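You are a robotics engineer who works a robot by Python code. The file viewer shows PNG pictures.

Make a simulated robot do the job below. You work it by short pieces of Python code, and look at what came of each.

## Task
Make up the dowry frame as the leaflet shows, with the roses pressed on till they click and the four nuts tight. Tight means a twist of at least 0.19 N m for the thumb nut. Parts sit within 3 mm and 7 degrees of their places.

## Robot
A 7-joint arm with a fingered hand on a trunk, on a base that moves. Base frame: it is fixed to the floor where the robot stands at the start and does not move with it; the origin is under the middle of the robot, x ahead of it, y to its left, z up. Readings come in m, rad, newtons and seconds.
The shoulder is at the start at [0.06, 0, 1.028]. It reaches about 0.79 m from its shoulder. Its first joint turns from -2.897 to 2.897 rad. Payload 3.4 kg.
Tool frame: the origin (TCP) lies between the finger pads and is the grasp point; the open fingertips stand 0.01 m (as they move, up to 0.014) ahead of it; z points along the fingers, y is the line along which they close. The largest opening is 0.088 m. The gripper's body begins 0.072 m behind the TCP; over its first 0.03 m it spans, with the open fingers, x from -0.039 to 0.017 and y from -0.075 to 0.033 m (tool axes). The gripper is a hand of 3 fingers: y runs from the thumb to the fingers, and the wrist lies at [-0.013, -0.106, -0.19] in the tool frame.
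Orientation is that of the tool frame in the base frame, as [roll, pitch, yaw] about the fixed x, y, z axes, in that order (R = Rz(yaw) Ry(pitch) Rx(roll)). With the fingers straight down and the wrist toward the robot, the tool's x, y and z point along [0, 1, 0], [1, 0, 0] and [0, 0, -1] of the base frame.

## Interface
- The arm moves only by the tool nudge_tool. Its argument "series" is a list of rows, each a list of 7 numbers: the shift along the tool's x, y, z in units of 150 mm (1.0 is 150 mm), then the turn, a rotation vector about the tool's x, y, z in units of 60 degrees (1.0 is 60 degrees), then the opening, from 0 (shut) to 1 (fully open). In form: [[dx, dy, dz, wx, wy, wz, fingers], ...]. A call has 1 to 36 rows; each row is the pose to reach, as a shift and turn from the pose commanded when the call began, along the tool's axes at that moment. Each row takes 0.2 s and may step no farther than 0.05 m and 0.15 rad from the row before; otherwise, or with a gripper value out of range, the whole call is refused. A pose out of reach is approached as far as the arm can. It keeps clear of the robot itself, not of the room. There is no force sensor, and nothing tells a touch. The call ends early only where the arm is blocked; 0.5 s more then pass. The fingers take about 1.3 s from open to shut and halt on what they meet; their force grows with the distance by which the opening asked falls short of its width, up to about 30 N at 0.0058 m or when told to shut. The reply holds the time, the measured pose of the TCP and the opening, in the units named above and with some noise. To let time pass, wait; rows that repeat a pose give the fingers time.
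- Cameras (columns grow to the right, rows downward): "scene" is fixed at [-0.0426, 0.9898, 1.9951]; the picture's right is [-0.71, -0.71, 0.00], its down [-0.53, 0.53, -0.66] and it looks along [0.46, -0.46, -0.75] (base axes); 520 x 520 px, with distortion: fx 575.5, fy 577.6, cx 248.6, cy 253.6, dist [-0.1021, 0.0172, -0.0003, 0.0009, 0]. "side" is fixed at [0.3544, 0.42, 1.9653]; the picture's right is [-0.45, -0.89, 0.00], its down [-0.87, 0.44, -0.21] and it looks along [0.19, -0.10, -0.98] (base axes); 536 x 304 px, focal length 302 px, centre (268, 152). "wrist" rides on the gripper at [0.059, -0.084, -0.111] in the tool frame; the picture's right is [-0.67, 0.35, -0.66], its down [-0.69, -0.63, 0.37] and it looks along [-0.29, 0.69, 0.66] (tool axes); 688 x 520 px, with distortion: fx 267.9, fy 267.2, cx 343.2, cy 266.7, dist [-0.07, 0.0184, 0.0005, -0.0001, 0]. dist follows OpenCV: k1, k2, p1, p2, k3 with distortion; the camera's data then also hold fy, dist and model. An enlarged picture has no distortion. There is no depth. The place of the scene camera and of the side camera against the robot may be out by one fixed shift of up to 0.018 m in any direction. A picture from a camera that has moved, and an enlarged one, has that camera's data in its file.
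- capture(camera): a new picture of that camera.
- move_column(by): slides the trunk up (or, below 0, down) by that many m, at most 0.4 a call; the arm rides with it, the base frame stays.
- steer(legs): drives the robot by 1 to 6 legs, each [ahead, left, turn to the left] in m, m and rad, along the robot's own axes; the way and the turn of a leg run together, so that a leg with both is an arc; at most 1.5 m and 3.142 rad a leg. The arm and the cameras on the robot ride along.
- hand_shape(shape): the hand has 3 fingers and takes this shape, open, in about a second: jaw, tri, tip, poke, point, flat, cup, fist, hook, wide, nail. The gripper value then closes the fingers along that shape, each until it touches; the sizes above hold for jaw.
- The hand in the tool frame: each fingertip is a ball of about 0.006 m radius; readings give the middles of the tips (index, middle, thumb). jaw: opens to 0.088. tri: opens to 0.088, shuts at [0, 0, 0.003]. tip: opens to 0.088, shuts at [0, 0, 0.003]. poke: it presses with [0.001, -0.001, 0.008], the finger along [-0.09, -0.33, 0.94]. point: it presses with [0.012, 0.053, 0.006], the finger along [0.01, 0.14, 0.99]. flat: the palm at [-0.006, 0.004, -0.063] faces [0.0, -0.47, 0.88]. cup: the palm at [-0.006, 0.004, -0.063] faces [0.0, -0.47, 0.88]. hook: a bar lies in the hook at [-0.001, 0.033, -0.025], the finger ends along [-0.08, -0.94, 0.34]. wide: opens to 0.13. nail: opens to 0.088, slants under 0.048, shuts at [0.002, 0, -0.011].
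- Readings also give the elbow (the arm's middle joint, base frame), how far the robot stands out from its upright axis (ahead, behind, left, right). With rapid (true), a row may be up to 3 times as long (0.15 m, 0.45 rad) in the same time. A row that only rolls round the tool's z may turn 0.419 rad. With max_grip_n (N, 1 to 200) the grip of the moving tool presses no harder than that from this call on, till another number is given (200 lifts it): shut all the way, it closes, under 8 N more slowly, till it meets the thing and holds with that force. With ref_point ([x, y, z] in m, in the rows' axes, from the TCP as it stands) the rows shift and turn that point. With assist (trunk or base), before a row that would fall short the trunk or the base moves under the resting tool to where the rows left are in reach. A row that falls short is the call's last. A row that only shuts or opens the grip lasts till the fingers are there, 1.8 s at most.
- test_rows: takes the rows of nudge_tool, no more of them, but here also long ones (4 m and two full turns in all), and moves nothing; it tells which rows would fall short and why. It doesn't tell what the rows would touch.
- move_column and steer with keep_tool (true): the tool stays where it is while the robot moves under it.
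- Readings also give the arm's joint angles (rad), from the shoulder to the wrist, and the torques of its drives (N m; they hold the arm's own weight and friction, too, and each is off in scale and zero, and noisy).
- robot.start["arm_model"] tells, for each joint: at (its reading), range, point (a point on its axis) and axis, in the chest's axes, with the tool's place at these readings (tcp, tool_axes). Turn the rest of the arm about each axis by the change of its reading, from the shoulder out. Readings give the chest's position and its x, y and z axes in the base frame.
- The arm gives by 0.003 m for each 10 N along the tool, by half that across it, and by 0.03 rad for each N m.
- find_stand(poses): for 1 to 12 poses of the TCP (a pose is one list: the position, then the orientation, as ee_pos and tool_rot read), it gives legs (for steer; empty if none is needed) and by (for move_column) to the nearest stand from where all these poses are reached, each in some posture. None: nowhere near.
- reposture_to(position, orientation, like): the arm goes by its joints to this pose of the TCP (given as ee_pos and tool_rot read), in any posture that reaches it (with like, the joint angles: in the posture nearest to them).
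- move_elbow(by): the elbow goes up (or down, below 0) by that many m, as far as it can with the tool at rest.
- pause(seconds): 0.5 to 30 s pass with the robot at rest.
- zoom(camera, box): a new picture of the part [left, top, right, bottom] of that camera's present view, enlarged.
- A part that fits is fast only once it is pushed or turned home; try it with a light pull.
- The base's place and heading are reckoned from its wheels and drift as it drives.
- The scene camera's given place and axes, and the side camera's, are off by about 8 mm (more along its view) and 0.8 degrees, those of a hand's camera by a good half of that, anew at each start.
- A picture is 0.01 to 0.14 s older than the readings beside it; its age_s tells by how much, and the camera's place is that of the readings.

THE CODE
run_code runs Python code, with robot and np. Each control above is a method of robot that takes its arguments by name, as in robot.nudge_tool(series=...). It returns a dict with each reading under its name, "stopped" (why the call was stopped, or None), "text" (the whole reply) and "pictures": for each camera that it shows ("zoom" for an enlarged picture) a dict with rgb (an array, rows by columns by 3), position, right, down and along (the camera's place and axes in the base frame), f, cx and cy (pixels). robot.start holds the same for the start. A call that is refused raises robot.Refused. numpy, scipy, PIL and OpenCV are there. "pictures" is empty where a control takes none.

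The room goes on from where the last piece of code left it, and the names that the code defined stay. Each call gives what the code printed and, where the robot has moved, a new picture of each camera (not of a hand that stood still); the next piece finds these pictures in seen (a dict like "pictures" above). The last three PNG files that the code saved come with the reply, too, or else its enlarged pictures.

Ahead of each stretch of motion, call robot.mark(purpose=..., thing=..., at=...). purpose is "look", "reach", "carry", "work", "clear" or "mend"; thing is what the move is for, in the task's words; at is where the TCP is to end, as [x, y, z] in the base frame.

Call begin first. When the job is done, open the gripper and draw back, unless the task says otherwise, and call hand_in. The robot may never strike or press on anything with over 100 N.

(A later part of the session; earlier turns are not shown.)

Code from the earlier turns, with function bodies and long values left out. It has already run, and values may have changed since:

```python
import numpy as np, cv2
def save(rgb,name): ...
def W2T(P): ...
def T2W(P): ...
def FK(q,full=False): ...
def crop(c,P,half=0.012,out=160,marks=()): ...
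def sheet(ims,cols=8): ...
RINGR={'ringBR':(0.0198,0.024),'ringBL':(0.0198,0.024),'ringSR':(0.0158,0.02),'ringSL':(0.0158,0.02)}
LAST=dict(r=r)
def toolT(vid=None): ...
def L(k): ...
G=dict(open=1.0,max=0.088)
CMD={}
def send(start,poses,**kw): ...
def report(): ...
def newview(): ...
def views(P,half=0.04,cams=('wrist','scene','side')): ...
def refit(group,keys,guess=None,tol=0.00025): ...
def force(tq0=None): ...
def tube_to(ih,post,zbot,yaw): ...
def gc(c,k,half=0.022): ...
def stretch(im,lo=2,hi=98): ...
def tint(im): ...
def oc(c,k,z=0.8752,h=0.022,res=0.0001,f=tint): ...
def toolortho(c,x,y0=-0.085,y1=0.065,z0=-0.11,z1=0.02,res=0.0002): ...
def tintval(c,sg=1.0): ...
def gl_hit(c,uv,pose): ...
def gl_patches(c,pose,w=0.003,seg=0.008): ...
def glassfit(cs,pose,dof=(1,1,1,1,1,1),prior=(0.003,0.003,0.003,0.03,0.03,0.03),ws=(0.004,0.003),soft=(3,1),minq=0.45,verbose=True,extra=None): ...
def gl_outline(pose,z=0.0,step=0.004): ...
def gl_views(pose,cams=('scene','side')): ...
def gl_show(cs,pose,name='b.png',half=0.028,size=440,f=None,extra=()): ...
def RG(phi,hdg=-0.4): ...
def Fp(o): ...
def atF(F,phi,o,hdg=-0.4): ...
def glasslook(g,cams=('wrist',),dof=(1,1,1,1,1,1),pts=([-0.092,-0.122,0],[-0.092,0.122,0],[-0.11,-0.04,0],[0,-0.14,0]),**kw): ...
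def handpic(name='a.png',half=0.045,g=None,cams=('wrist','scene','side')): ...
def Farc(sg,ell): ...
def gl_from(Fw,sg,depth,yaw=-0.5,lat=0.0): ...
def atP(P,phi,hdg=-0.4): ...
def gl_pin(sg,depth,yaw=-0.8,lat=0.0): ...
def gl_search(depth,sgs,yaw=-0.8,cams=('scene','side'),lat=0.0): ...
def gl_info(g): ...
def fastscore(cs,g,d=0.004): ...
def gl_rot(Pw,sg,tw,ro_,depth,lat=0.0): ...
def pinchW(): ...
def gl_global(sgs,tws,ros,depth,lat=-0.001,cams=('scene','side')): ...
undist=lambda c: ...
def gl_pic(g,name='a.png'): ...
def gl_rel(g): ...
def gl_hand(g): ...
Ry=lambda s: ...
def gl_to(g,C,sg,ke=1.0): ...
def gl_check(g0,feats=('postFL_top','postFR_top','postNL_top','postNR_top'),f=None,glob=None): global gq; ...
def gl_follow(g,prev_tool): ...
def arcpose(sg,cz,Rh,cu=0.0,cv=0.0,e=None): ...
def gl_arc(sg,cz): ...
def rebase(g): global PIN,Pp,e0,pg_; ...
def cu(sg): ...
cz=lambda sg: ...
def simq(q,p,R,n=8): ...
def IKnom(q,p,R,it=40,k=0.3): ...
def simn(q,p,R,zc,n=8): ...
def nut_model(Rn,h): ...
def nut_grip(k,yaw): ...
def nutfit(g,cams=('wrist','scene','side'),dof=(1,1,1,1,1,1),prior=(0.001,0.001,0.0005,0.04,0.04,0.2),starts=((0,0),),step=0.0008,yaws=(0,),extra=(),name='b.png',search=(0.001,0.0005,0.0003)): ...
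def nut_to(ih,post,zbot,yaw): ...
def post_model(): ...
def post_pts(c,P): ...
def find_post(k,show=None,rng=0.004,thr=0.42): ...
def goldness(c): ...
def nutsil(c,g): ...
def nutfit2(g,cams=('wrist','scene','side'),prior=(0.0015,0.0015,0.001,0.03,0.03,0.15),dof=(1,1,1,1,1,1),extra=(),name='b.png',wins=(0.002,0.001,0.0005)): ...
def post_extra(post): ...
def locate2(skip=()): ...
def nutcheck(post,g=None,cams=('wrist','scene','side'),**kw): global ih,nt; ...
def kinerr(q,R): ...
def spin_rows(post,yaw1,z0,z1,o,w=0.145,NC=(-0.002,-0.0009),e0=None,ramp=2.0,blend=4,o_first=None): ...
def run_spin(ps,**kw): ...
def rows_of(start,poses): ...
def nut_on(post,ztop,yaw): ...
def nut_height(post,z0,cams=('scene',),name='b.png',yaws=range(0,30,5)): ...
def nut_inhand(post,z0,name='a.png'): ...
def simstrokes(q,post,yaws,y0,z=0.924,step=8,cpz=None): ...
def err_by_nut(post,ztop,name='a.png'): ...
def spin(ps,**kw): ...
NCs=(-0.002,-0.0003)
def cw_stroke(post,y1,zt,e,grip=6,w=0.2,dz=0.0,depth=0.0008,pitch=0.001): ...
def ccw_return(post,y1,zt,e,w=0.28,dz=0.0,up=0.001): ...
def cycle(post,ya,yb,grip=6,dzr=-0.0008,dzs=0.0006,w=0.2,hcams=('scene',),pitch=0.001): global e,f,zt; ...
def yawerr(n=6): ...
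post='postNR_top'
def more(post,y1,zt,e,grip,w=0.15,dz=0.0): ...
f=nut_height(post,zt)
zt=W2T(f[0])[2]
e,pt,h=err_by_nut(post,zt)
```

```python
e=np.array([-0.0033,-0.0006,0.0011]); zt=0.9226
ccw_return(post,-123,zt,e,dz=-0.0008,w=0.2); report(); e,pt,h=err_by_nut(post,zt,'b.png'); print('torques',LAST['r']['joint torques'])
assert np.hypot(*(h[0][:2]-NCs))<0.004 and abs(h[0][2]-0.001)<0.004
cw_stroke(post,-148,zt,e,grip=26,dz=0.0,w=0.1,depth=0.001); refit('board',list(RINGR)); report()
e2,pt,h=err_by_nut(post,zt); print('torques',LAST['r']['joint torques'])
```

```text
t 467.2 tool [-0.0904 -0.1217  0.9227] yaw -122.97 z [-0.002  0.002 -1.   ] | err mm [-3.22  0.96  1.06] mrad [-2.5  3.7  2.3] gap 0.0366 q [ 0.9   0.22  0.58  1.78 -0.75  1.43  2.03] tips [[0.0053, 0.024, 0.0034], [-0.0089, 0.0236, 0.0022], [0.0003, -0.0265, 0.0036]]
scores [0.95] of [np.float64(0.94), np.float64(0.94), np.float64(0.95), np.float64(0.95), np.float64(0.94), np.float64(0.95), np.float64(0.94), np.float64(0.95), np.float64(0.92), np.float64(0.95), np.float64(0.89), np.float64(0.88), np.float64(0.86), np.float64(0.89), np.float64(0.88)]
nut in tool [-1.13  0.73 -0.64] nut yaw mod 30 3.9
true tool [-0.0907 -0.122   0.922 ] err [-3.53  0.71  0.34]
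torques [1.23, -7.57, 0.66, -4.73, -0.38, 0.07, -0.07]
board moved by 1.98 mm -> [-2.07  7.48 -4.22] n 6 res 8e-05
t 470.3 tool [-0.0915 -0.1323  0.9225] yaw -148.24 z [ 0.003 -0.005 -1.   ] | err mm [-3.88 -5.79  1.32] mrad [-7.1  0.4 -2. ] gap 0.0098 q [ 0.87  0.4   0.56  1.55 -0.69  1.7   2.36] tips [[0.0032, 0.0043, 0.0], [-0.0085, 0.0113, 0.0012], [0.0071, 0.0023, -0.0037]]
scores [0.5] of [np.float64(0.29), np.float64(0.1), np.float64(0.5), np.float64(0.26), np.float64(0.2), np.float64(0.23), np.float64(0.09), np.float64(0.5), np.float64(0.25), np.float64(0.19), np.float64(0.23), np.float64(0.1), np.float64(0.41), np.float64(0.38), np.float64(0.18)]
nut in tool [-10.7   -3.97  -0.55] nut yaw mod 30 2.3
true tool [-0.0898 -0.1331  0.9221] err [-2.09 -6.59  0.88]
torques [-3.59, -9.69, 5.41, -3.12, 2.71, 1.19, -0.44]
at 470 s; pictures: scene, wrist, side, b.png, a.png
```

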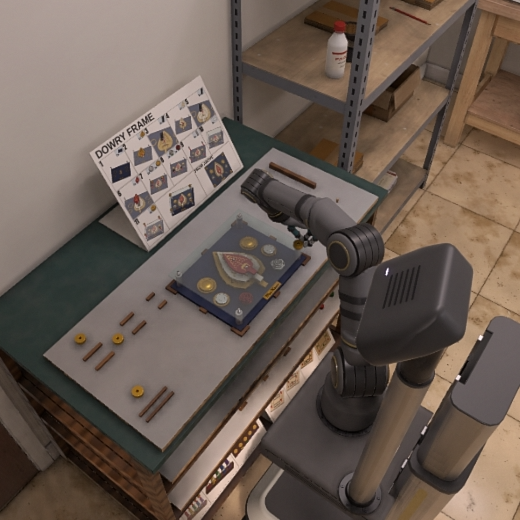

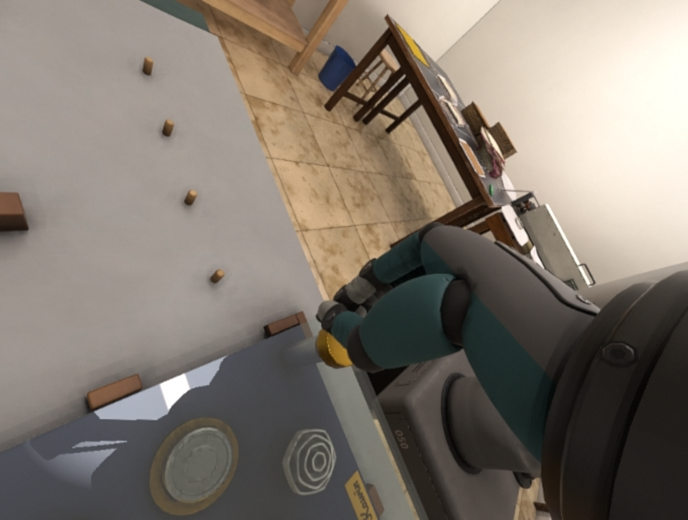

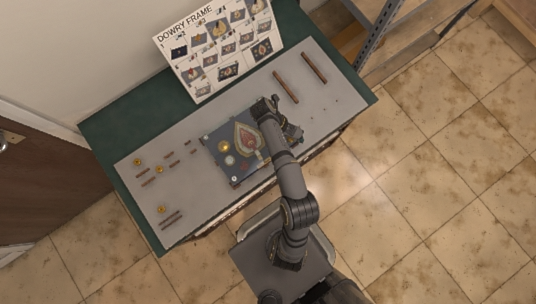

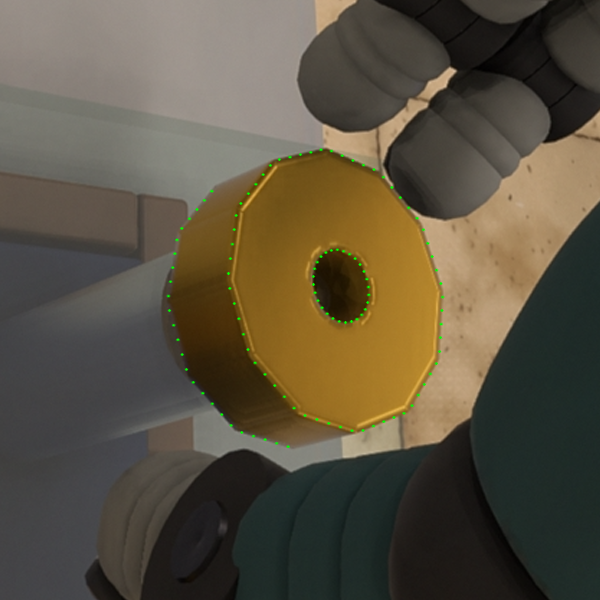

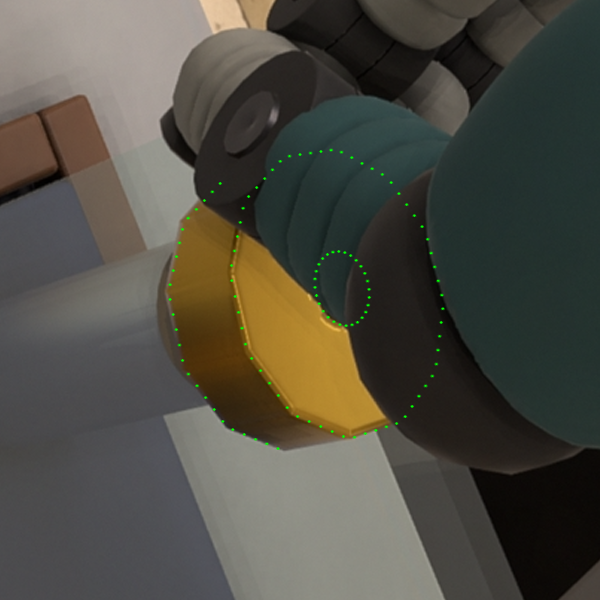

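```python
ff=force(np.array([0.87,-8.8,1.04,-5.0,-0.28,0.28,-0.02])); p,R=toolT(); print('  in tool',(R.T@ff[:3]).round(1),(R.T@ff[3:]).round(2))
rr=np.r_[L(post)[:2],p[2]]-p; print('moment about nut axis',(ff[3:]-np.cross(rr,ff[:3])).round(2), rr)
cs=[c for c in views(T2W(np.r_[L(post)[:2],0.92]),0.035,('scene','side','wrist')) if c is not None]
save(sheet([crop(c,T2W(np.r_[L(post)[:2],0.92]),0.035,500,[]) for c in cs],len(cs)),'a.png')
print(robot.start.keys()); print({k:v for k,v in robot.start.items() if k not in('text','pictures','arm_model')})
```

```text
force on tool [  2.9 -16.2  -1.6] moment [ 0.13  0.61 -0.22] dtq [-4.46 -0.89  4.37  1.88  2.99  0.91 -0.42]
  in tool [15.3  6.1  1.7] [-0.45 -0.43  0.22]
moment about nut axis [ 0.14  0.61 -0.2 ] [-0.00046957  0.01039296  0.        ]
dict_keys(['stopped', 'text', 't', 'ee_pos', 'tool_rot', 'finger_gap', 'shape', 'fingertips', 'joint angles', 'joint torques', 'elbow', 'trunk travel left (down, up)', 'robot x, y, heading', 'stands out', 'chest position', 'chest axes', 'pictures', 'arm_model'])
{'stopped': None, 't': 0.0, 'ee_pos': [0.5061, -0.0558, 1.0833], 'tool_rot': [3.141, -0.001, 1.572], 'finger_gap': 0.0875, 'shape': 'jaw', 'fingertips': [[0.0042, 0.0491, 0.0023], [-0.009, 0.0497, 0.0029], [0.0005, -0.05, 0.0008]], 'joint angles': [-0.305, 0.005, -0.506, 1.724, 0.175, 0.785, -0.284], 'joint torques': [1.03, -5.94, -0.32, -5.64, 0.14, -0.41, -0.01], 'elbow': [0.0975, -0.002, 1.2889], 'trunk travel left (down, up)': [-0.501, 0.089], 'robot x, y, heading': [-0.0013, 0.0013, 0.006], 'stands out': [0.57, 0.245, 0.257, 0.236], 'chest position': [-0.0012, 0.0009, 1.0276], 'chest axes': [[1.0, 0.0, 0.0004], [0.0, 1.0, -0.0005], [-0.0004, 0.0005, 1.0]]}
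at 470 s; pictures: a.png
```

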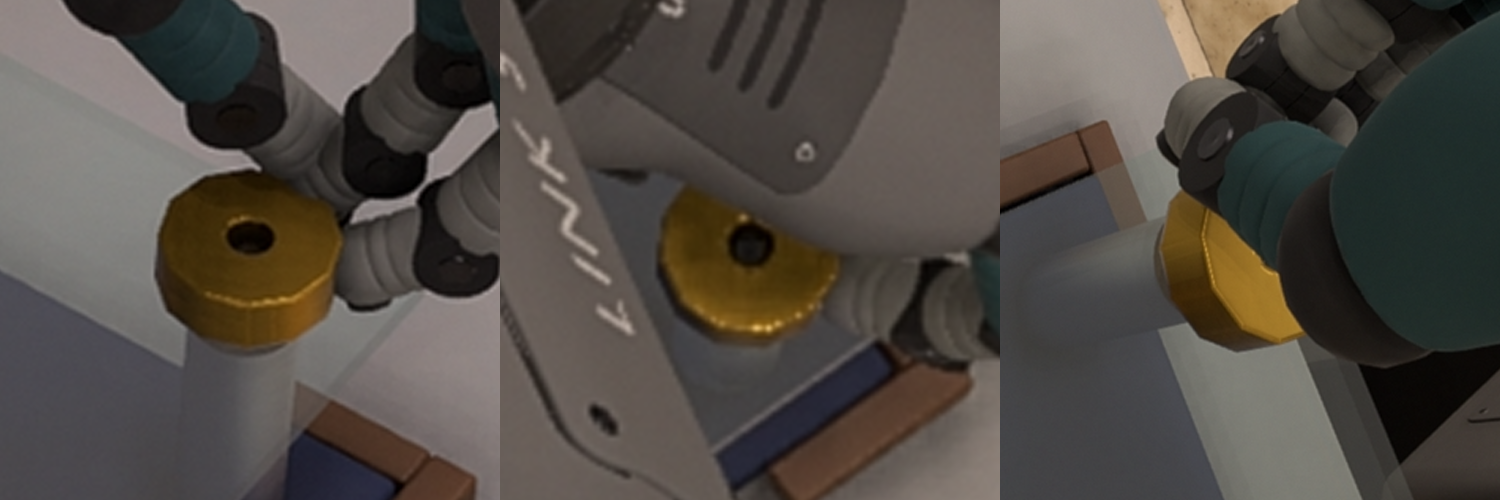

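```python
robot.mark(purpose='mend',thing='thumb nut',at=list(T2W(np.r_[L(post)[:2],0.9225])))
p0=CMD['p'].copy(); R0=CMD['R']; p,R=toolT()
sh=np.r_[(p-p0-e)[:2],0]; print('shift',sh*1000)
ptar=np.r_[L(post)[:2],0.9226-0.0006]-R@np.array([-0.0012,-0.0003,0])-e
print('target-cmd',(ptar-p0)*1000)
send((p0,R0,0.0),[(p0+sh*0.9,R0,0.15),(p0+sh*0.9,R0,0.42),(0.5*(p0+sh*0.9+ptar),R0,0.42),(ptar,R0,0.42)],max_grip_n=200); newview()
refit('board',list(RINGR)); report(); e,pt,h=err_by_nut(post,zt); print('torques',LAST['r']['joint torques'])
f=nut_height(post,zt)
```

```text
shift [-0.34457201 -6.49934161  0.        ]
target-cmd [-0.43763035  2.71540143  0.43956001]
t 472.7 tool [-0.0906 -0.1242  0.9221] yaw -147.96 z [ 0.003 -0.003 -1.   ] | err mm [-2.5  -0.4   0.47] mrad [-5.7  0.2  2.9] gap 0.0377 q [ 0.86  0.39  0.56  1.56 -0.68  1.7   2.36] tips [[0.0046, 0.0241, 0.0043], [-0.009, 0.0258, 0.0033], [-0.0001, -0.0246, 0.0018]]
scores [1.] of [np.float64(0.99), np.float64(0.99), np.float64(0.99), np.float64(1.0), np.float64(0.99), np.float64(0.99), np.float64(0.99), np.float64(0.99), np.float64(0.98), np.float64(0.99), np.float64(0.89), np.float64(0.89), np.float64(0.92), np.float64(0.9), np.float64(0.88)]
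nut in tool [-3.    0.6   0.04] nut yaw mod 30 3.4
true tool [-0.0899 -0.1242  0.9227] err [-1.81 -0.34  0.99]
torques [0.61, -8.91, 0.81, -4.54, -0.27, 0.33, 0.01]
scores [0.95] of [np.float64(0.94), np.float64(0.94), np.float64(0.95), np.float64(0.95), np.float64(0.93), np.float64(0.95), np.float64(0.92), np.float64(0.94), np.float64(0.92), np.float64(0.92), np.float64(0.94), np.float64(0.94)]
nut [-0.092  -0.1219  0.9226] axis 3.66 normal [0. 0. 1.]
at 473 s; pictures: scene, wrist, side, a.png, b.png
```

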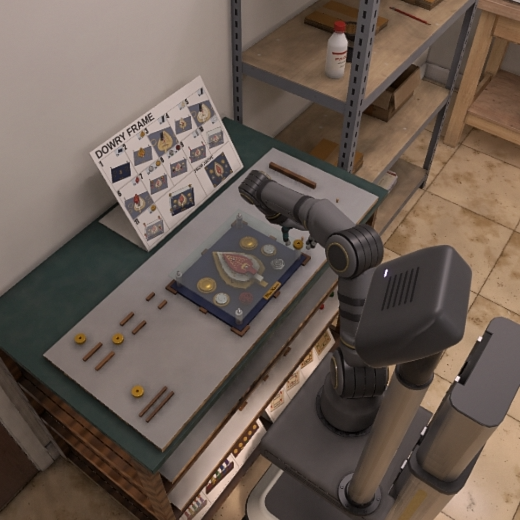

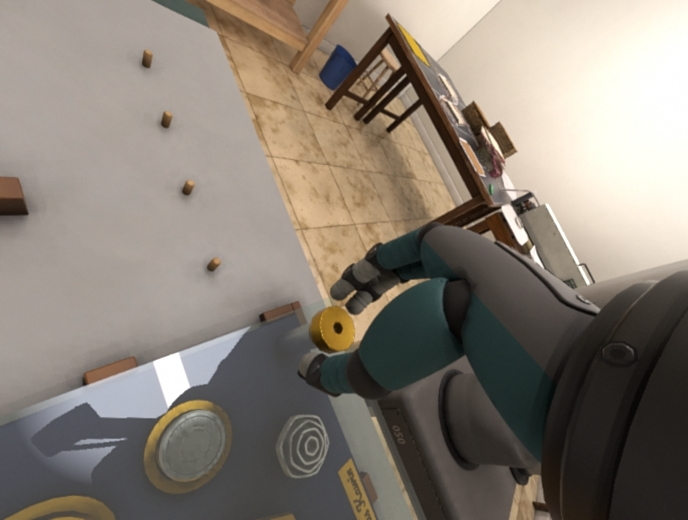

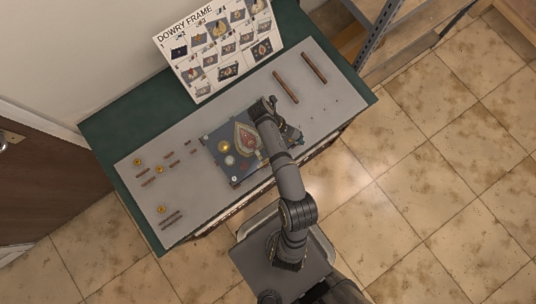

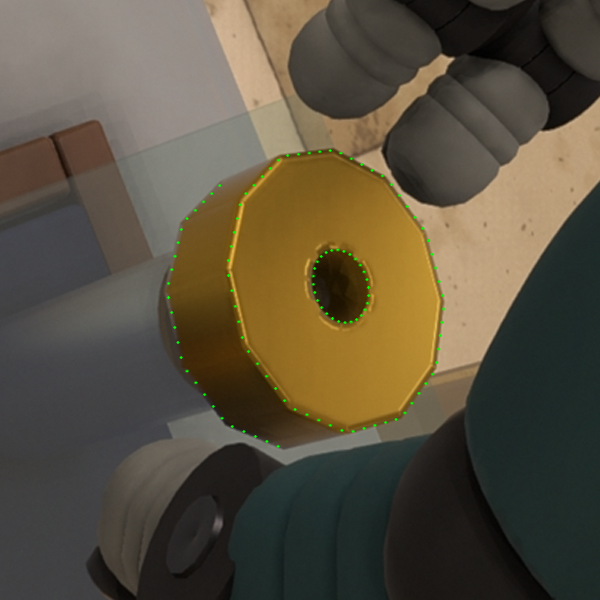

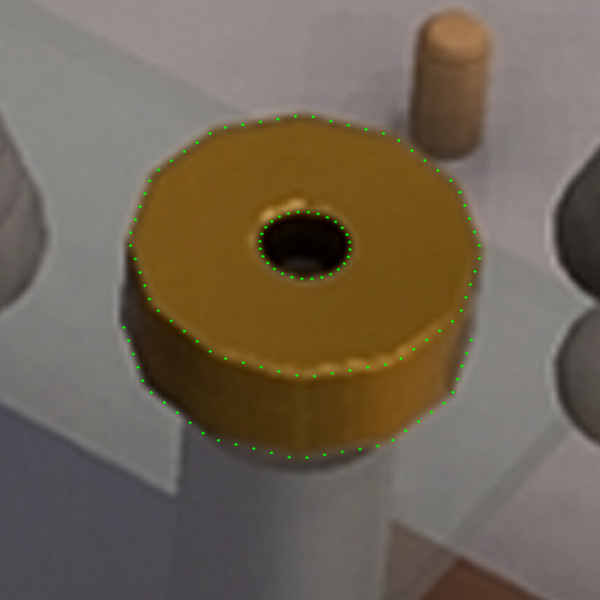

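```python
robot.mark(purpose='work',thing='thumb nut',at=list(T2W(np.r_[L(post)[:2],0.922])))
tq_free=np.array(LAST['r']['joint torques'])
p0=CMD['p'].copy(); R0=CMD['R']; p,R=toolT(); d=R@(h[0]-np.array([-0.0009,-0.0003,-0.0010])); print(d*1000)
send((p0,R0,0.42),[(p0+d,R0,0.34),(p0+d,R0,0.16)],max_grip_n=200); newview()
report(); e,pt,h=err_by_nut(post,zt); print('torques',LAST['r']['joint torques']); ff=force(tq_free); print(R.T@ff[:3])
```

```text
[-1.87127515  1.29614962 -1.05399092]
t 474.5 tool [-0.091  -0.1229  0.9202] yaw -148.02 z [ 0.006 -0.002 -1.   ] | err mm [-1.02 -0.33 -0.38] mrad [-4.4 -2.8  1.9] gap 0.0157 q [ 0.86  0.38  0.56  1.58 -0.68  1.7   2.37] tips [[0.0109, 0.0111, 0.0018], [-0.0095, 0.0128, 0.0033], [-0.0002, -0.0143, 0.002]]
scores [0.71] of [np.float64(0.71), np.float64(0.7), np.float64(0.51), np.float64(0.54), np.float64(0.71), np.float64(0.71), np.float64(0.71), np.float64(0.64), np.float64(0.66), np.float64(0.71), np.float64(0.64), np.float64(0.61), np.float64(0.62), np.float64(0.57), np.float64(0.66)]
nut in tool [-1.24  1.05 -1.03] nut yaw mod 30 4.1
true tool [-0.0904 -0.1225  0.9216] err [-0.48  0.09  0.97]
torques [1.35, -8.3, 0.1, -4.09, -0.25, 1.25, -0.11]
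force on tool [ 1.2  0.6 -0.5] moment [-0.31 -0.58  0.26] dtq [ 0.74  0.61 -0.71  0.45  0.02  0.92 -0.12]
[ 0.08312062 -1.33233208  0.47610766]
at 475 s; pictures: scene, wrist, side, a.png
```

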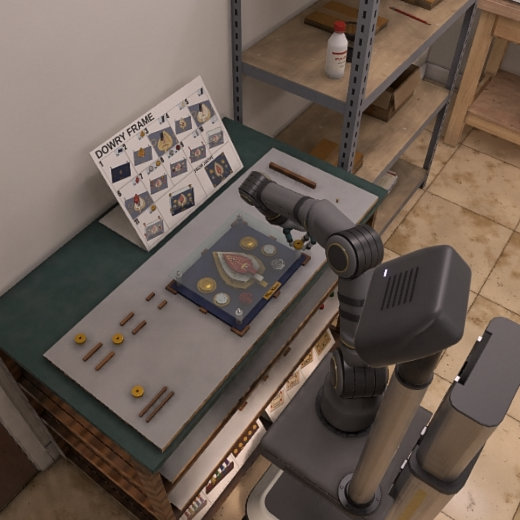

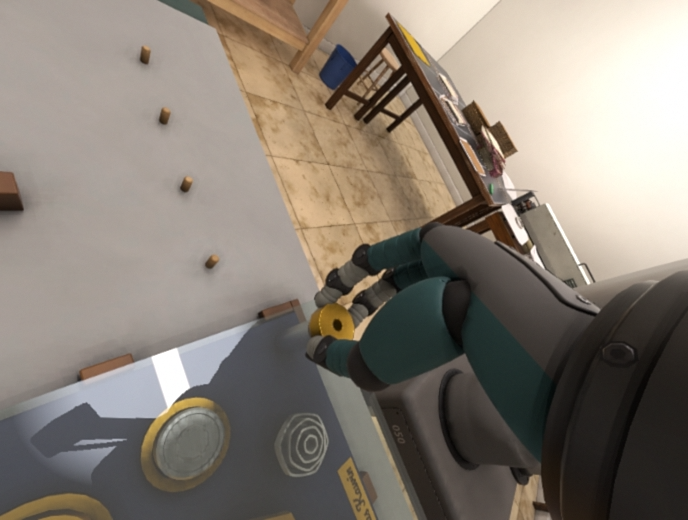

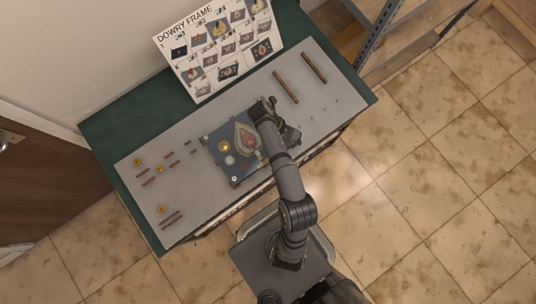

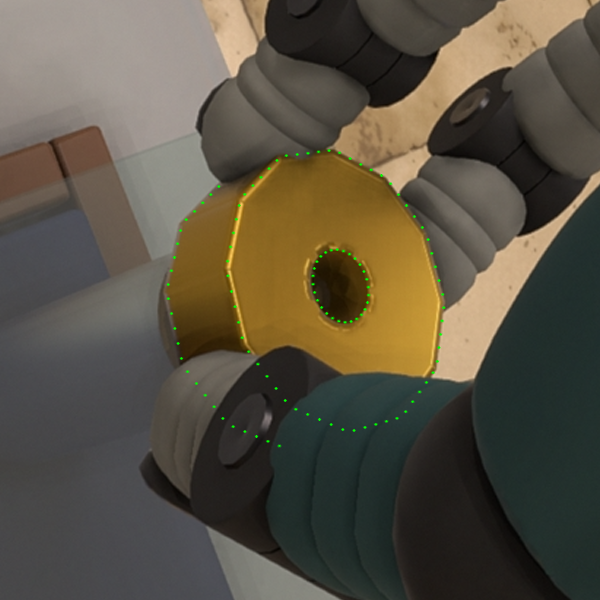

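```python
def twist(post,y1,o,w=0.15,dx=0.0,dz=0.0,NC=None,**kw):
    "turn about the nut's axis from where the hand is commanded, keeping opening o; dx: shift along tool x over the stroke"
    p,R=toolT(); NC=tuple(h[0][:2]) if NC is None else NC; z0=CMD['p'][2]+e[2]
    ps,Qs,d0=spin_rows(post,y1,z0,z0+dz,o,e0=e,w=w,blend=1e9,NC=NC,ramp=1.5); n=len(ps)
    ps=[(pp+RR[:,0]*dx*(i+1)/n,RR,oo) for i,(pp,RR,oo) in enumerate(ps)]; print('rows',n,'d0',(d0*1000).round(2))
    run_spin(ps,**kw); newview()
tq_c=np.array(LAST['r']['joint torques'])
twist(post,-173,0.16,w=0.15)
refit('board',list(RINGR)); report(); e2,pt,h2=err_by_nut(post,zt); print('torques',LAST['r']['joint torques']); p,R=toolT()
ff=force(np.array([0.51,-9.99,1.42,-5.21,-0.17,0.49,0.0])); print(R.T@ff[:3],R.T@ff[3:])
f=nut_height(post,zt)
```

```text
rows 4 d0 [ 0.  0. -0.]
t 476.0 tool [-0.0907 -0.1249  0.9209] yaw -172.71 z [ 0.002 -0.008 -1.   ] | err mm [-0.35 -1.7   0.2 ] mrad [-8.4 -0.9  5.2] gap 0.016 q [ 0.84  0.53  0.52  1.37 -0.55  1.89  2.69] tips [[0.0052, 0.0125, 0.0033], [-0.0104, 0.0144, 0.0026], [-0.0044, -0.0171, 0.0023]]
scores [0.7] of [np.float64(0.69), np.float64(0.69), np.float64(0.21), np.float64(0.44), np.float64(0.36), np.float64(0.69), np.float64(0.7), np.float64(0.19), np.float64(0.48), np.float64(0.65), np.float64(0.53), np.float64(0.55), np.float64(0.2), np.float64(0.42), np.float64(0.46)]
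nut in tool [-3.1   0.38 -0.61] nut yaw mod 30 3.3
true tool [-0.0912 -0.125   0.922 ] err [-0.89 -1.82  1.36]
torques [0.01, -9.07, 1.93, -3.98, 0.96, 1.07, 0.02]
force on tool [ 2.1 -4.4  1.8] moment [-0.16  0.08  0.3 ] dtq [-0.5   0.92  0.51  1.23  1.13  0.58  0.02]
[ 4.61233818 -1.52616335 -1.80147664] [-0.09478996  0.14756748 -0.3022014 ]
scores [0.87] of [np.float64(0.87), np.float64(0.87), np.float64(0.87), np.float64(0.87), np.float64(0.86), np.float64(0.87), np.float64(0.83), np.float64(0.86), np.float64(0.87), np.float64(0.87), np.float64(0.86), np.float64(0.87)]
nut [-0.0921 -0.122   0.9223] axis 1.65 normal [0. 0. 1.]
at 476 s; pictures: scene, wrist, side, a.png, b.png
```

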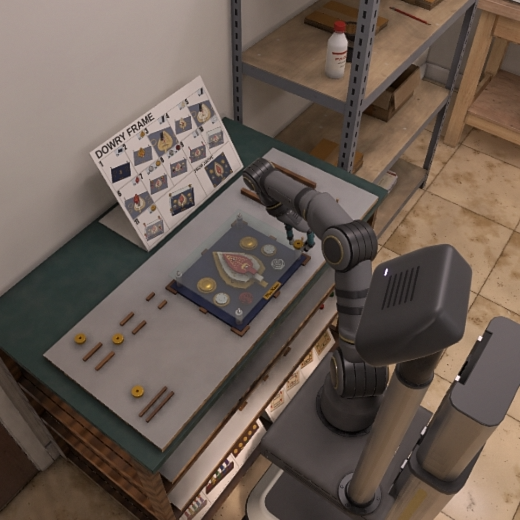

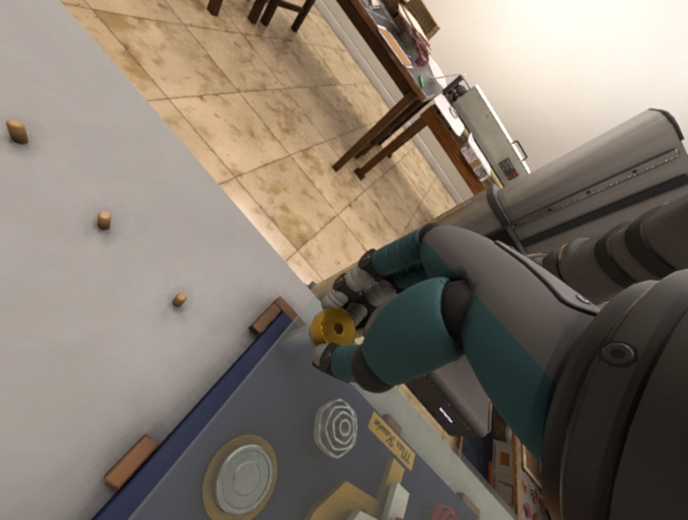

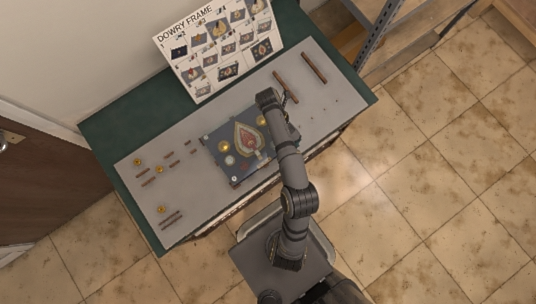

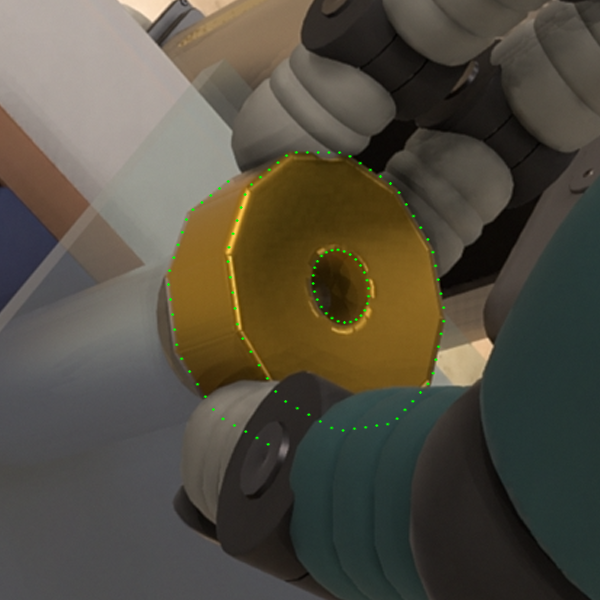

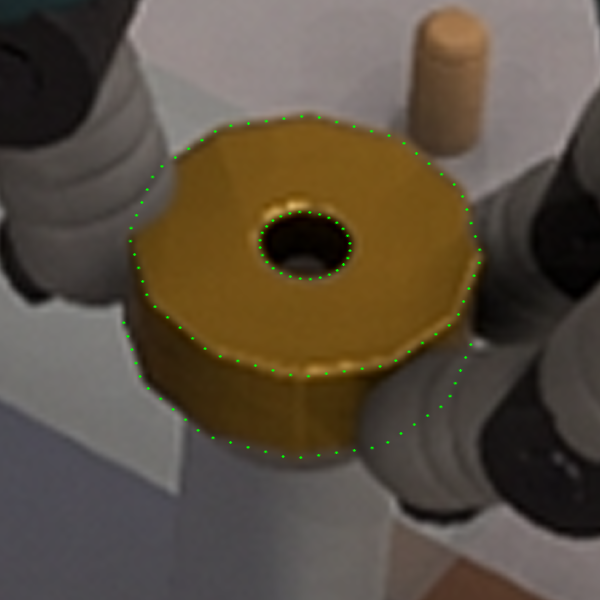

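```python
def wrench4(tq,tq0,c=None):
    "force at the nut's centre and twist about its axis (T axes) from the torque change"
    q=np.array(LAST['r']['joint angles']); pp,RR,J=FK(q,True); c=np.array([-0.002,0,0.003]) if c is None else np.array(c); pc=pp+RR@c
    A=np.array([np.r_[RR.T@np.cross(a,pc-o),a@RR[:,2]] for o,a in J]); dt=np.array(tq)-np.array(tq0); w=1/np.array([0.6,0.6,0.5,0.5,0.25,0.3,0.045])
    x,*_=np.linalg.lstsq(A*w[:,None],-dt*w,rcond=None); C=np.linalg.inv((A*w[:,None]).T@(A*w[:,None]))
    print('F tool',x[:3].round(1),'twist on hand',round(-x[3],3),'+-',round(np.sqrt(C[3,3]),3),'res',(-A@x-dt).round(2)); return x
base173=np.array([0.51,-9.99,1.42,-5.21,-0.17,0.49,-0.02])
wrench4(LAST['r']['joint torques'],base173); wrench4([-1.16,-9.88,2.42,-4.13,1.27,1.37,-0.12],base173,(-0.0054,0,0.003))
twist(post,-188,0.16,w=0.13)
refit('board',list(RINGR)); report(); e2,pt,h2=err_by_nut(post,zt); print('torques',LAST['r']['joint torques']); tq_l=np.array(LAST['r']['joint torques'])
f=nut_height(post,zt)
```

```text
F tool [ 5.  -1.3 -2. ] twist on hand 0.252 +- 0.067 res [-0.22 -0.    0.07  0.14 -0.09  0.01  0.  ]
F tool [ 7.1 -1.   0.2] twist on hand 0.151 +- 0.067 res [ 0.15  0.05  0.37  0.13 -0.09  0.02  0.  ]
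rows 3 d0 [-0.02 -0.01  0.  ]
t 477.2 tool [-0.0953 -0.1279  0.9206] yaw 172.04 z [-0.002 -0.009 -1.   ] | err mm [-4.62 -4.46 -0.06] mrad [-9.4  0.6  0.7] gap 0.0136 q [ 0.75  0.57  0.32  1.26 -0.38  1.96  2.83] tips [[0.0047, 0.0077, 0.0015], [-0.0103, 0.0125, 0.0029], [0.0068, -0.0114, 0.0015]]
scores [0.28] of [np.float64(0.26), np.float64(0.28), np.float64(0.09), np.float64(0.27), np.float64(0.22), np.float64(0.26), np.float64(0.25), np.float64(0.15), np.float64(0.22), np.float64(0.24), np.float64(0.25), np.float64(0.27), np.float64(0.12), np.float64(0.18), np.float64(0.22)]
nut in tool [-6.51 -4.04 -2.58] nut yaw mod 30 29.3
true tool [-0.0969 -0.1279  0.9201] err [-6.23 -4.41 -0.61]
torques [-3.49, -10.74, 4.09, -3.83, 2.57, 1.25, -0.32]
scores [0.85] of [np.float64(0.85), np.float64(0.84), np.float64(0.85), np.float64(0.84), np.float64(0.83), np.float64(0.83), np.float64(0.82), np.float64(0.8), np.float64(0.82), np.float64(0.82), np.float64(0.84), np.float64(0.84)]
nut [-0.092  -0.122   0.9223] axis 0.41 normal [0. 0. 1.]
at 477 s; pictures: scene, wrist, side, a.png, b.png
```

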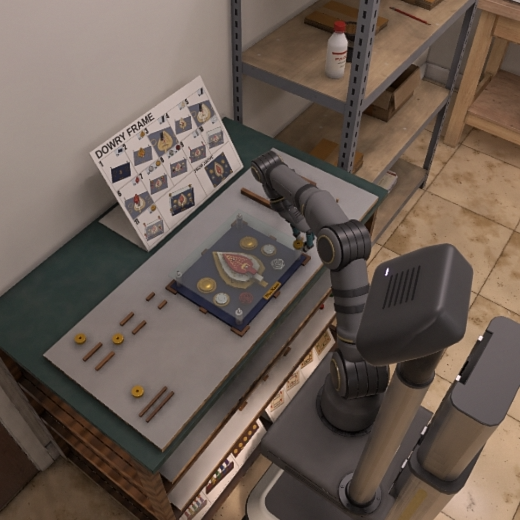

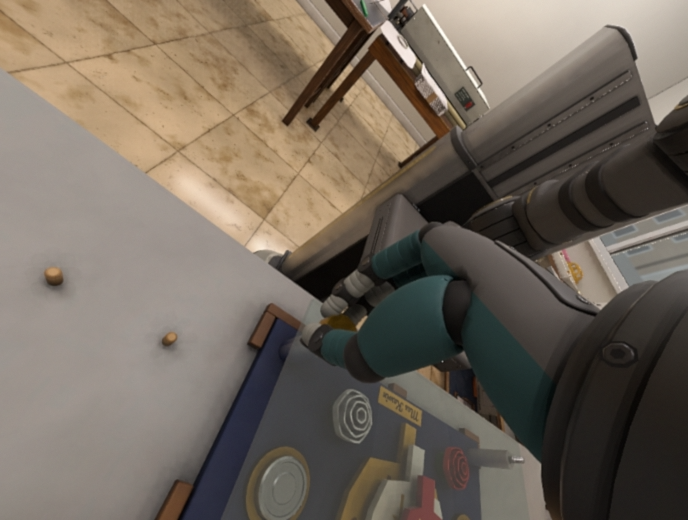

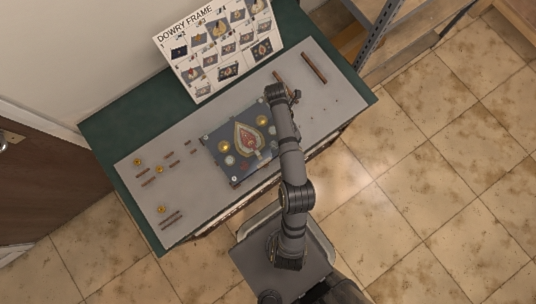

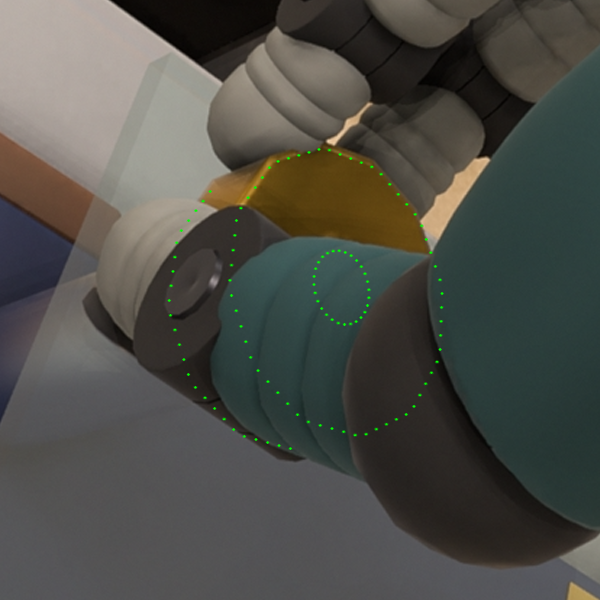

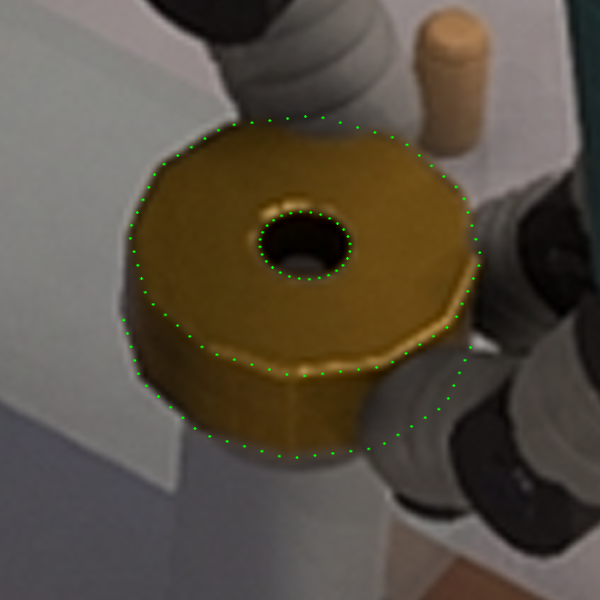

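```python
p0=CMD['p'].copy(); R0=CMD['R']; p,R=toolT(); e_free=np.array([-0.0028,-0.0005,0.001])
sh=np.r_[(p-p0-e_free)[:2],0]; print('shift',sh*1000)
ptar=np.r_[L(post)[:2],0.9226-0.0003]-R@np.array([-0.0012,-0.0003,0])-e_free
print('target-cmd',(ptar-p0)*1000)
send((p0,R0,0.16),[(p0+sh*0.7,R0,0.42),(ptar,R0,0.42)]); newview()
refit('board',list(RINGR)); report(); e,pt,h=err_by_nut(post,zt); print('torques',LAST['r']['joint torques'])
wrench4(tq_l,LAST['r']['joint torques'],(-0.007,-0.002,0.003))
f=nut_height(post,zt)
```

```text
shift [-1.82047927 -3.96433879  0.        ]
target-cmd [1.0182164  0.84942526 0.6196903 ]
t 478.4 tool [-0.0916 -0.1232  0.922 ] yaw 172.19 z [ 0.001 -0.004 -1.   ] | err mm [-1.93 -0.55  0.72] mrad [-4.  -1.9  3.4] gap 0.0369 q [ 0.7   0.56  0.26  1.26 -0.34  1.95  2.82] tips [[0.0056, 0.0262, 0.0022], [-0.0109, 0.0241, 0.0037], [-0.0001, -0.0281, 0.0022]]
scores [0.9] of [np.float64(0.9), np.float64(0.88), np.float64(0.79), np.float64(0.6), np.float64(0.9), np.float64(0.8), np.float64(0.76), np.float64(0.63), np.float64(0.56), np.float64(0.88), np.float64(0.89), np.float64(0.9), np.float64(0.66), np.float64(0.57), np.float64(0.75)]
nut in tool [-0.52 -0.32 -0.54] nut yaw mod 30 29.9
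true tool [-0.0924 -0.1224  0.9221] err [-2.73  0.17  0.76]
torques [0.74, -10.0, 0.25, -4.81, -0.14, 0.41, 0.02]
F tool [13.   0.8  1.7] twist on hand 0.11 +- 0.067 res [-0.16  0.28  0.08 -0.18 -0.07  0.09  0.  ]
scores [0.98] of [np.float64(0.97), np.float64(0.97), np.float64(0.96), np.float64(0.96), np.float64(0.96), np.float64(0.96), np.float64(0.96), np.float64(0.92), np.float64(0.98), np.float64(0.98), np.float64(0.97), np.float64(0.97)]
nut [-0.092  -0.1219  0.9226] axis 28.31 normal [0. 0. 1.]
at 478 s; pictures: scene, wrist, side, a.png, b.png
```

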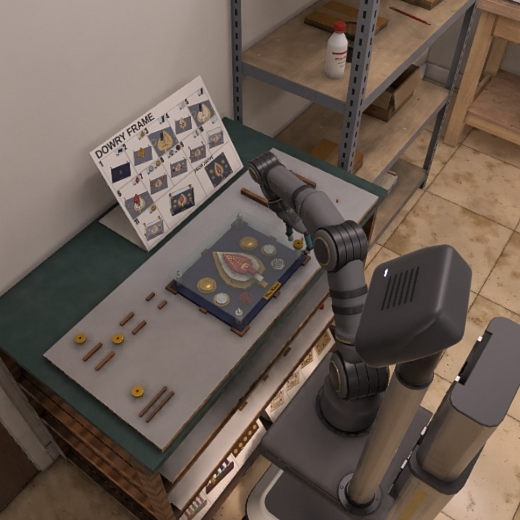

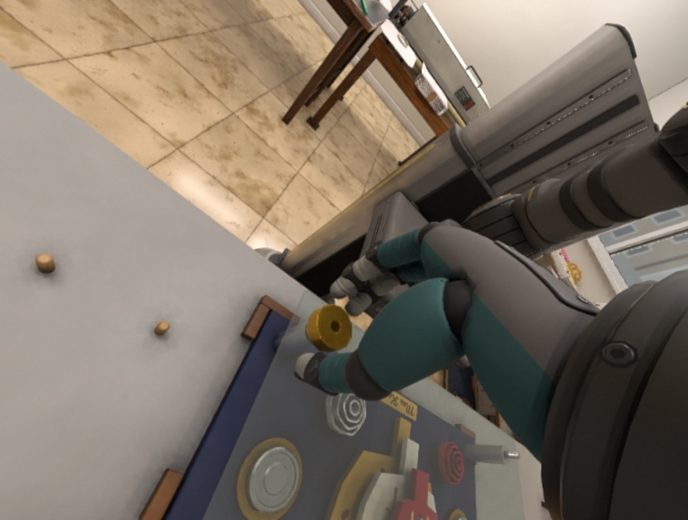

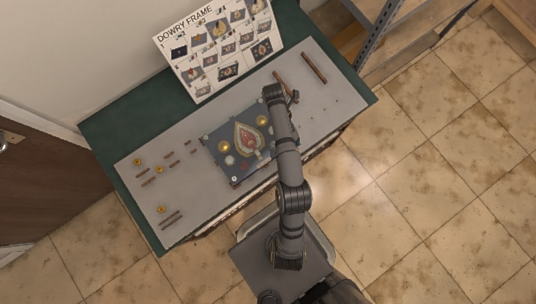

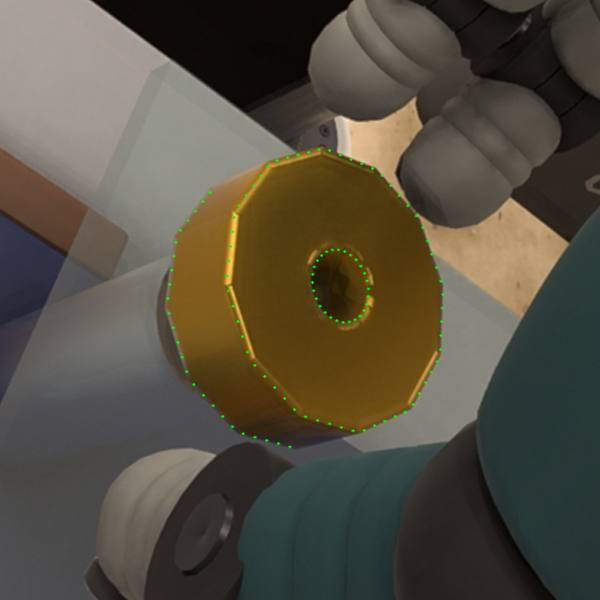

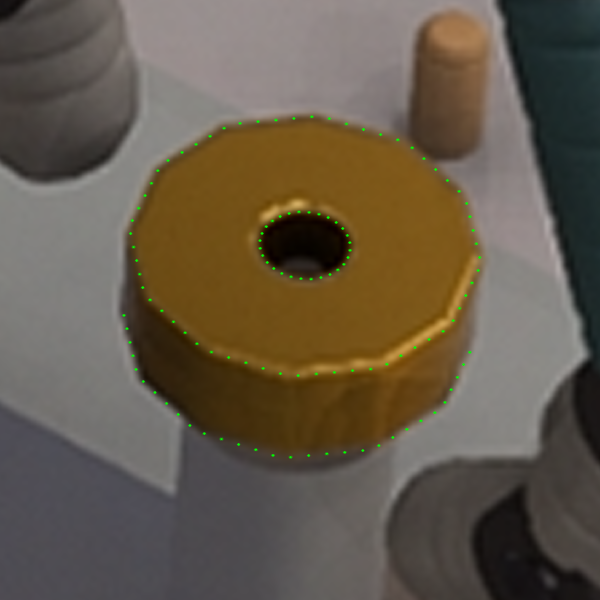

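```python
NCs=(-0.0012,-0.0003)
ccw_return(post,-153,zt,e,dz=-0.0005,w=0.2,up=0.0); report(); e,pt,h=err_by_nut(post,zt,'b.png'); print('torques',LAST['r']['joint torques'])
```

```text
t 480.7 tool [-0.0927 -0.124   0.9225] yaw -153.03 z [ 0.003  0.001 -1.   ] | err mm [-3.73 -0.71  1.21] mrad [-3.2 -4.7  2.8] gap 0.0373 q [ 0.67  0.39  0.31  1.53 -0.58  1.7   2.37] tips [[0.0051, 0.0251, 0.0026], [-0.0109, 0.0241, 0.0037], [-0.0003, -0.0251, 0.0028]]
scores [1.] of [np.float64(1.0), np.float64(0.53), np.float64(0.99), np.float64(0.84), np.float64(0.99), np.float64(0.87), np.float64(0.53), np.float64(0.89), np.float64(0.6), np.float64(0.96), np.float64(0.96), np.float64(0.42), np.float64(0.97), np.float64(0.8), np.float64(0.87)]
nut in tool [-1.38 -0.62 -0.69] nut yaw mod 30 0.2
true tool [-0.0919 -0.1235  0.9219] err [-2.94 -0.15  0.65]
torques [1.61, -9.57, -0.1, -4.6, -0.38, 0.19, -0.06]
at 481 s; pictures: scene, wrist, side, b.png
```

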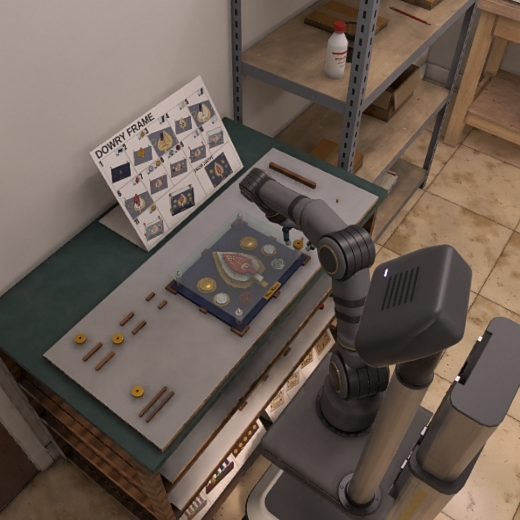

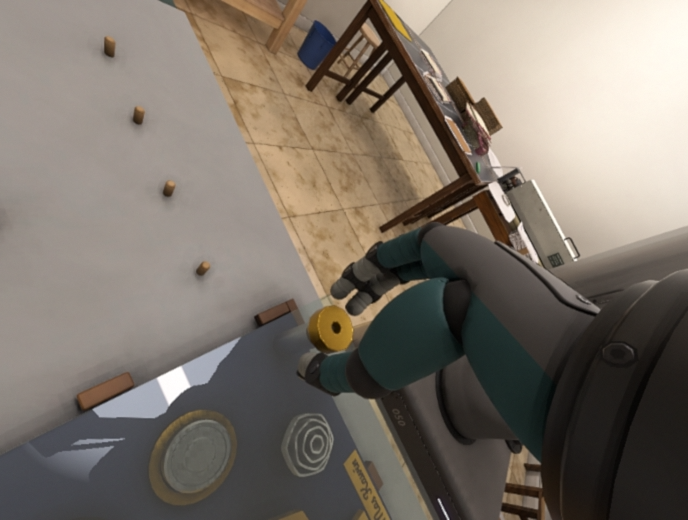

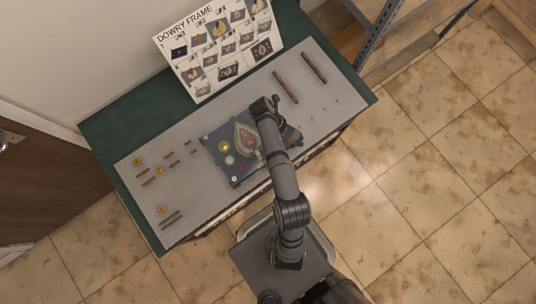

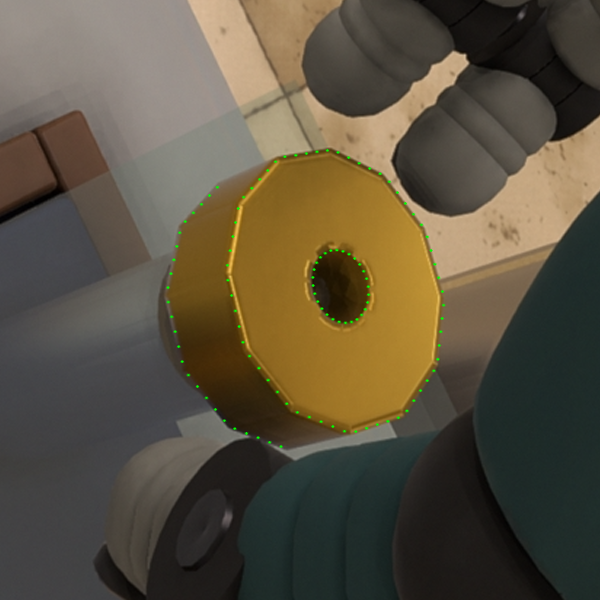

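```python
def tighten(post,y1,grip,o=0.0,w=0.12,want=(-0.0011,-0.0003,-0.0008),dx=0.0):
    "from open fingers: centre, close, turn to y1 in one call"
    p0=CMD['p'].copy(); R0=CMD['R']; p,R=toolT(); d=R@(h[0]-np.array(want)); print('centre by',(d*1000).round(2))
    z0=p0[2]+e[2]; ps,Qs,d0=spin_rows(post,y1,z0,z0,o,e0=e,w=w,blend=1e9,NC=tuple(h[0][:2]),ramp=1.5); n=len(ps)
    ps=[(pp+RR@(R.T@d)+RR[:,0]*dx*(i+1)/n,RR,oo) for i,(pp,RR,oo) in enumerate(ps)]
    run_spin([(p0+d,R0,0.34),(p0+d,R0,o)]+ps,max_grip_n=grip); newview()
tq_free=np.array(LAST['r']['joint torques'])
tighten(post,-173,18)
refit('board',list(RINGR)); report(); e2,pt,h2=err_by_nut(post,zt); print('torques',LAST['r']['joint torques']); tq_l=np.array(LAST['r']['joint torques'])
wrench4(tq_l,[0.8,-10.0,0.4,-4.8,-0.2,0.4,-0.02],np.r_[h2[0][:2],0.003])
f=nut_height(post,zt)
```

```text
centre by [ 0.15  0.4  -0.11]
t 483.2 tool [-0.0896 -0.1245  0.9209] yaw -172.51 z [ 0.004 -0.004 -1.   ] | err mm [-0.37 -1.59 -0.33] mrad [-6.8 -5.2  8.6] gap 0.02 q [ 0.66  0.5   0.25  1.36 -0.45  1.86  2.61] tips [[0.0057, 0.0145, 0.0021], [-0.0089, 0.0161, 0.0019], [-0.0036, -0.0149, 0.0009]]
scores [0.73] of [np.float64(0.7), np.float64(0.71), np.float64(0.35), np.float64(0.53), np.float64(0.7), np.float64(0.67), np.float64(0.64), np.float64(0.52), np.float64(0.51), np.float64(0.7), np.float64(0.68), np.float64(0.73), np.float64(0.32), np.float64(0.61), np.float64(0.62)]
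nut in tool [-2.8   1.88 -0.8 ] nut yaw mod 30 29.2
true tool [-0.0898 -0.1245  0.9218] err [-0.54 -1.55  0.62]
torques [1.4, -9.98, -0.2, -4.38, -0.13, 1.19, 0.12]
F tool [ 1.4 -2.8  0.6] twist on hand 0.2 +- 0.066 res [-0.02 -0.14  0.08  0.17 -0.03 -0.04  0.  ]
scores [0.87] of [np.float64(0.84), np.float64(0.85), np.float64(0.84), np.float64(0.84), np.float64(0.84), np.float64(0.84), np.float64(0.83), np.float64(0.87), np.float64(0.86), np.float64(0.86), np.float64(0.85), np.float64(0.85)]
nut [-0.092  -0.122   0.9225] axis 28.8 normal [0. 0. 1.]
at 483 s; pictures: scene, wrist, side, a.png, b.png
```

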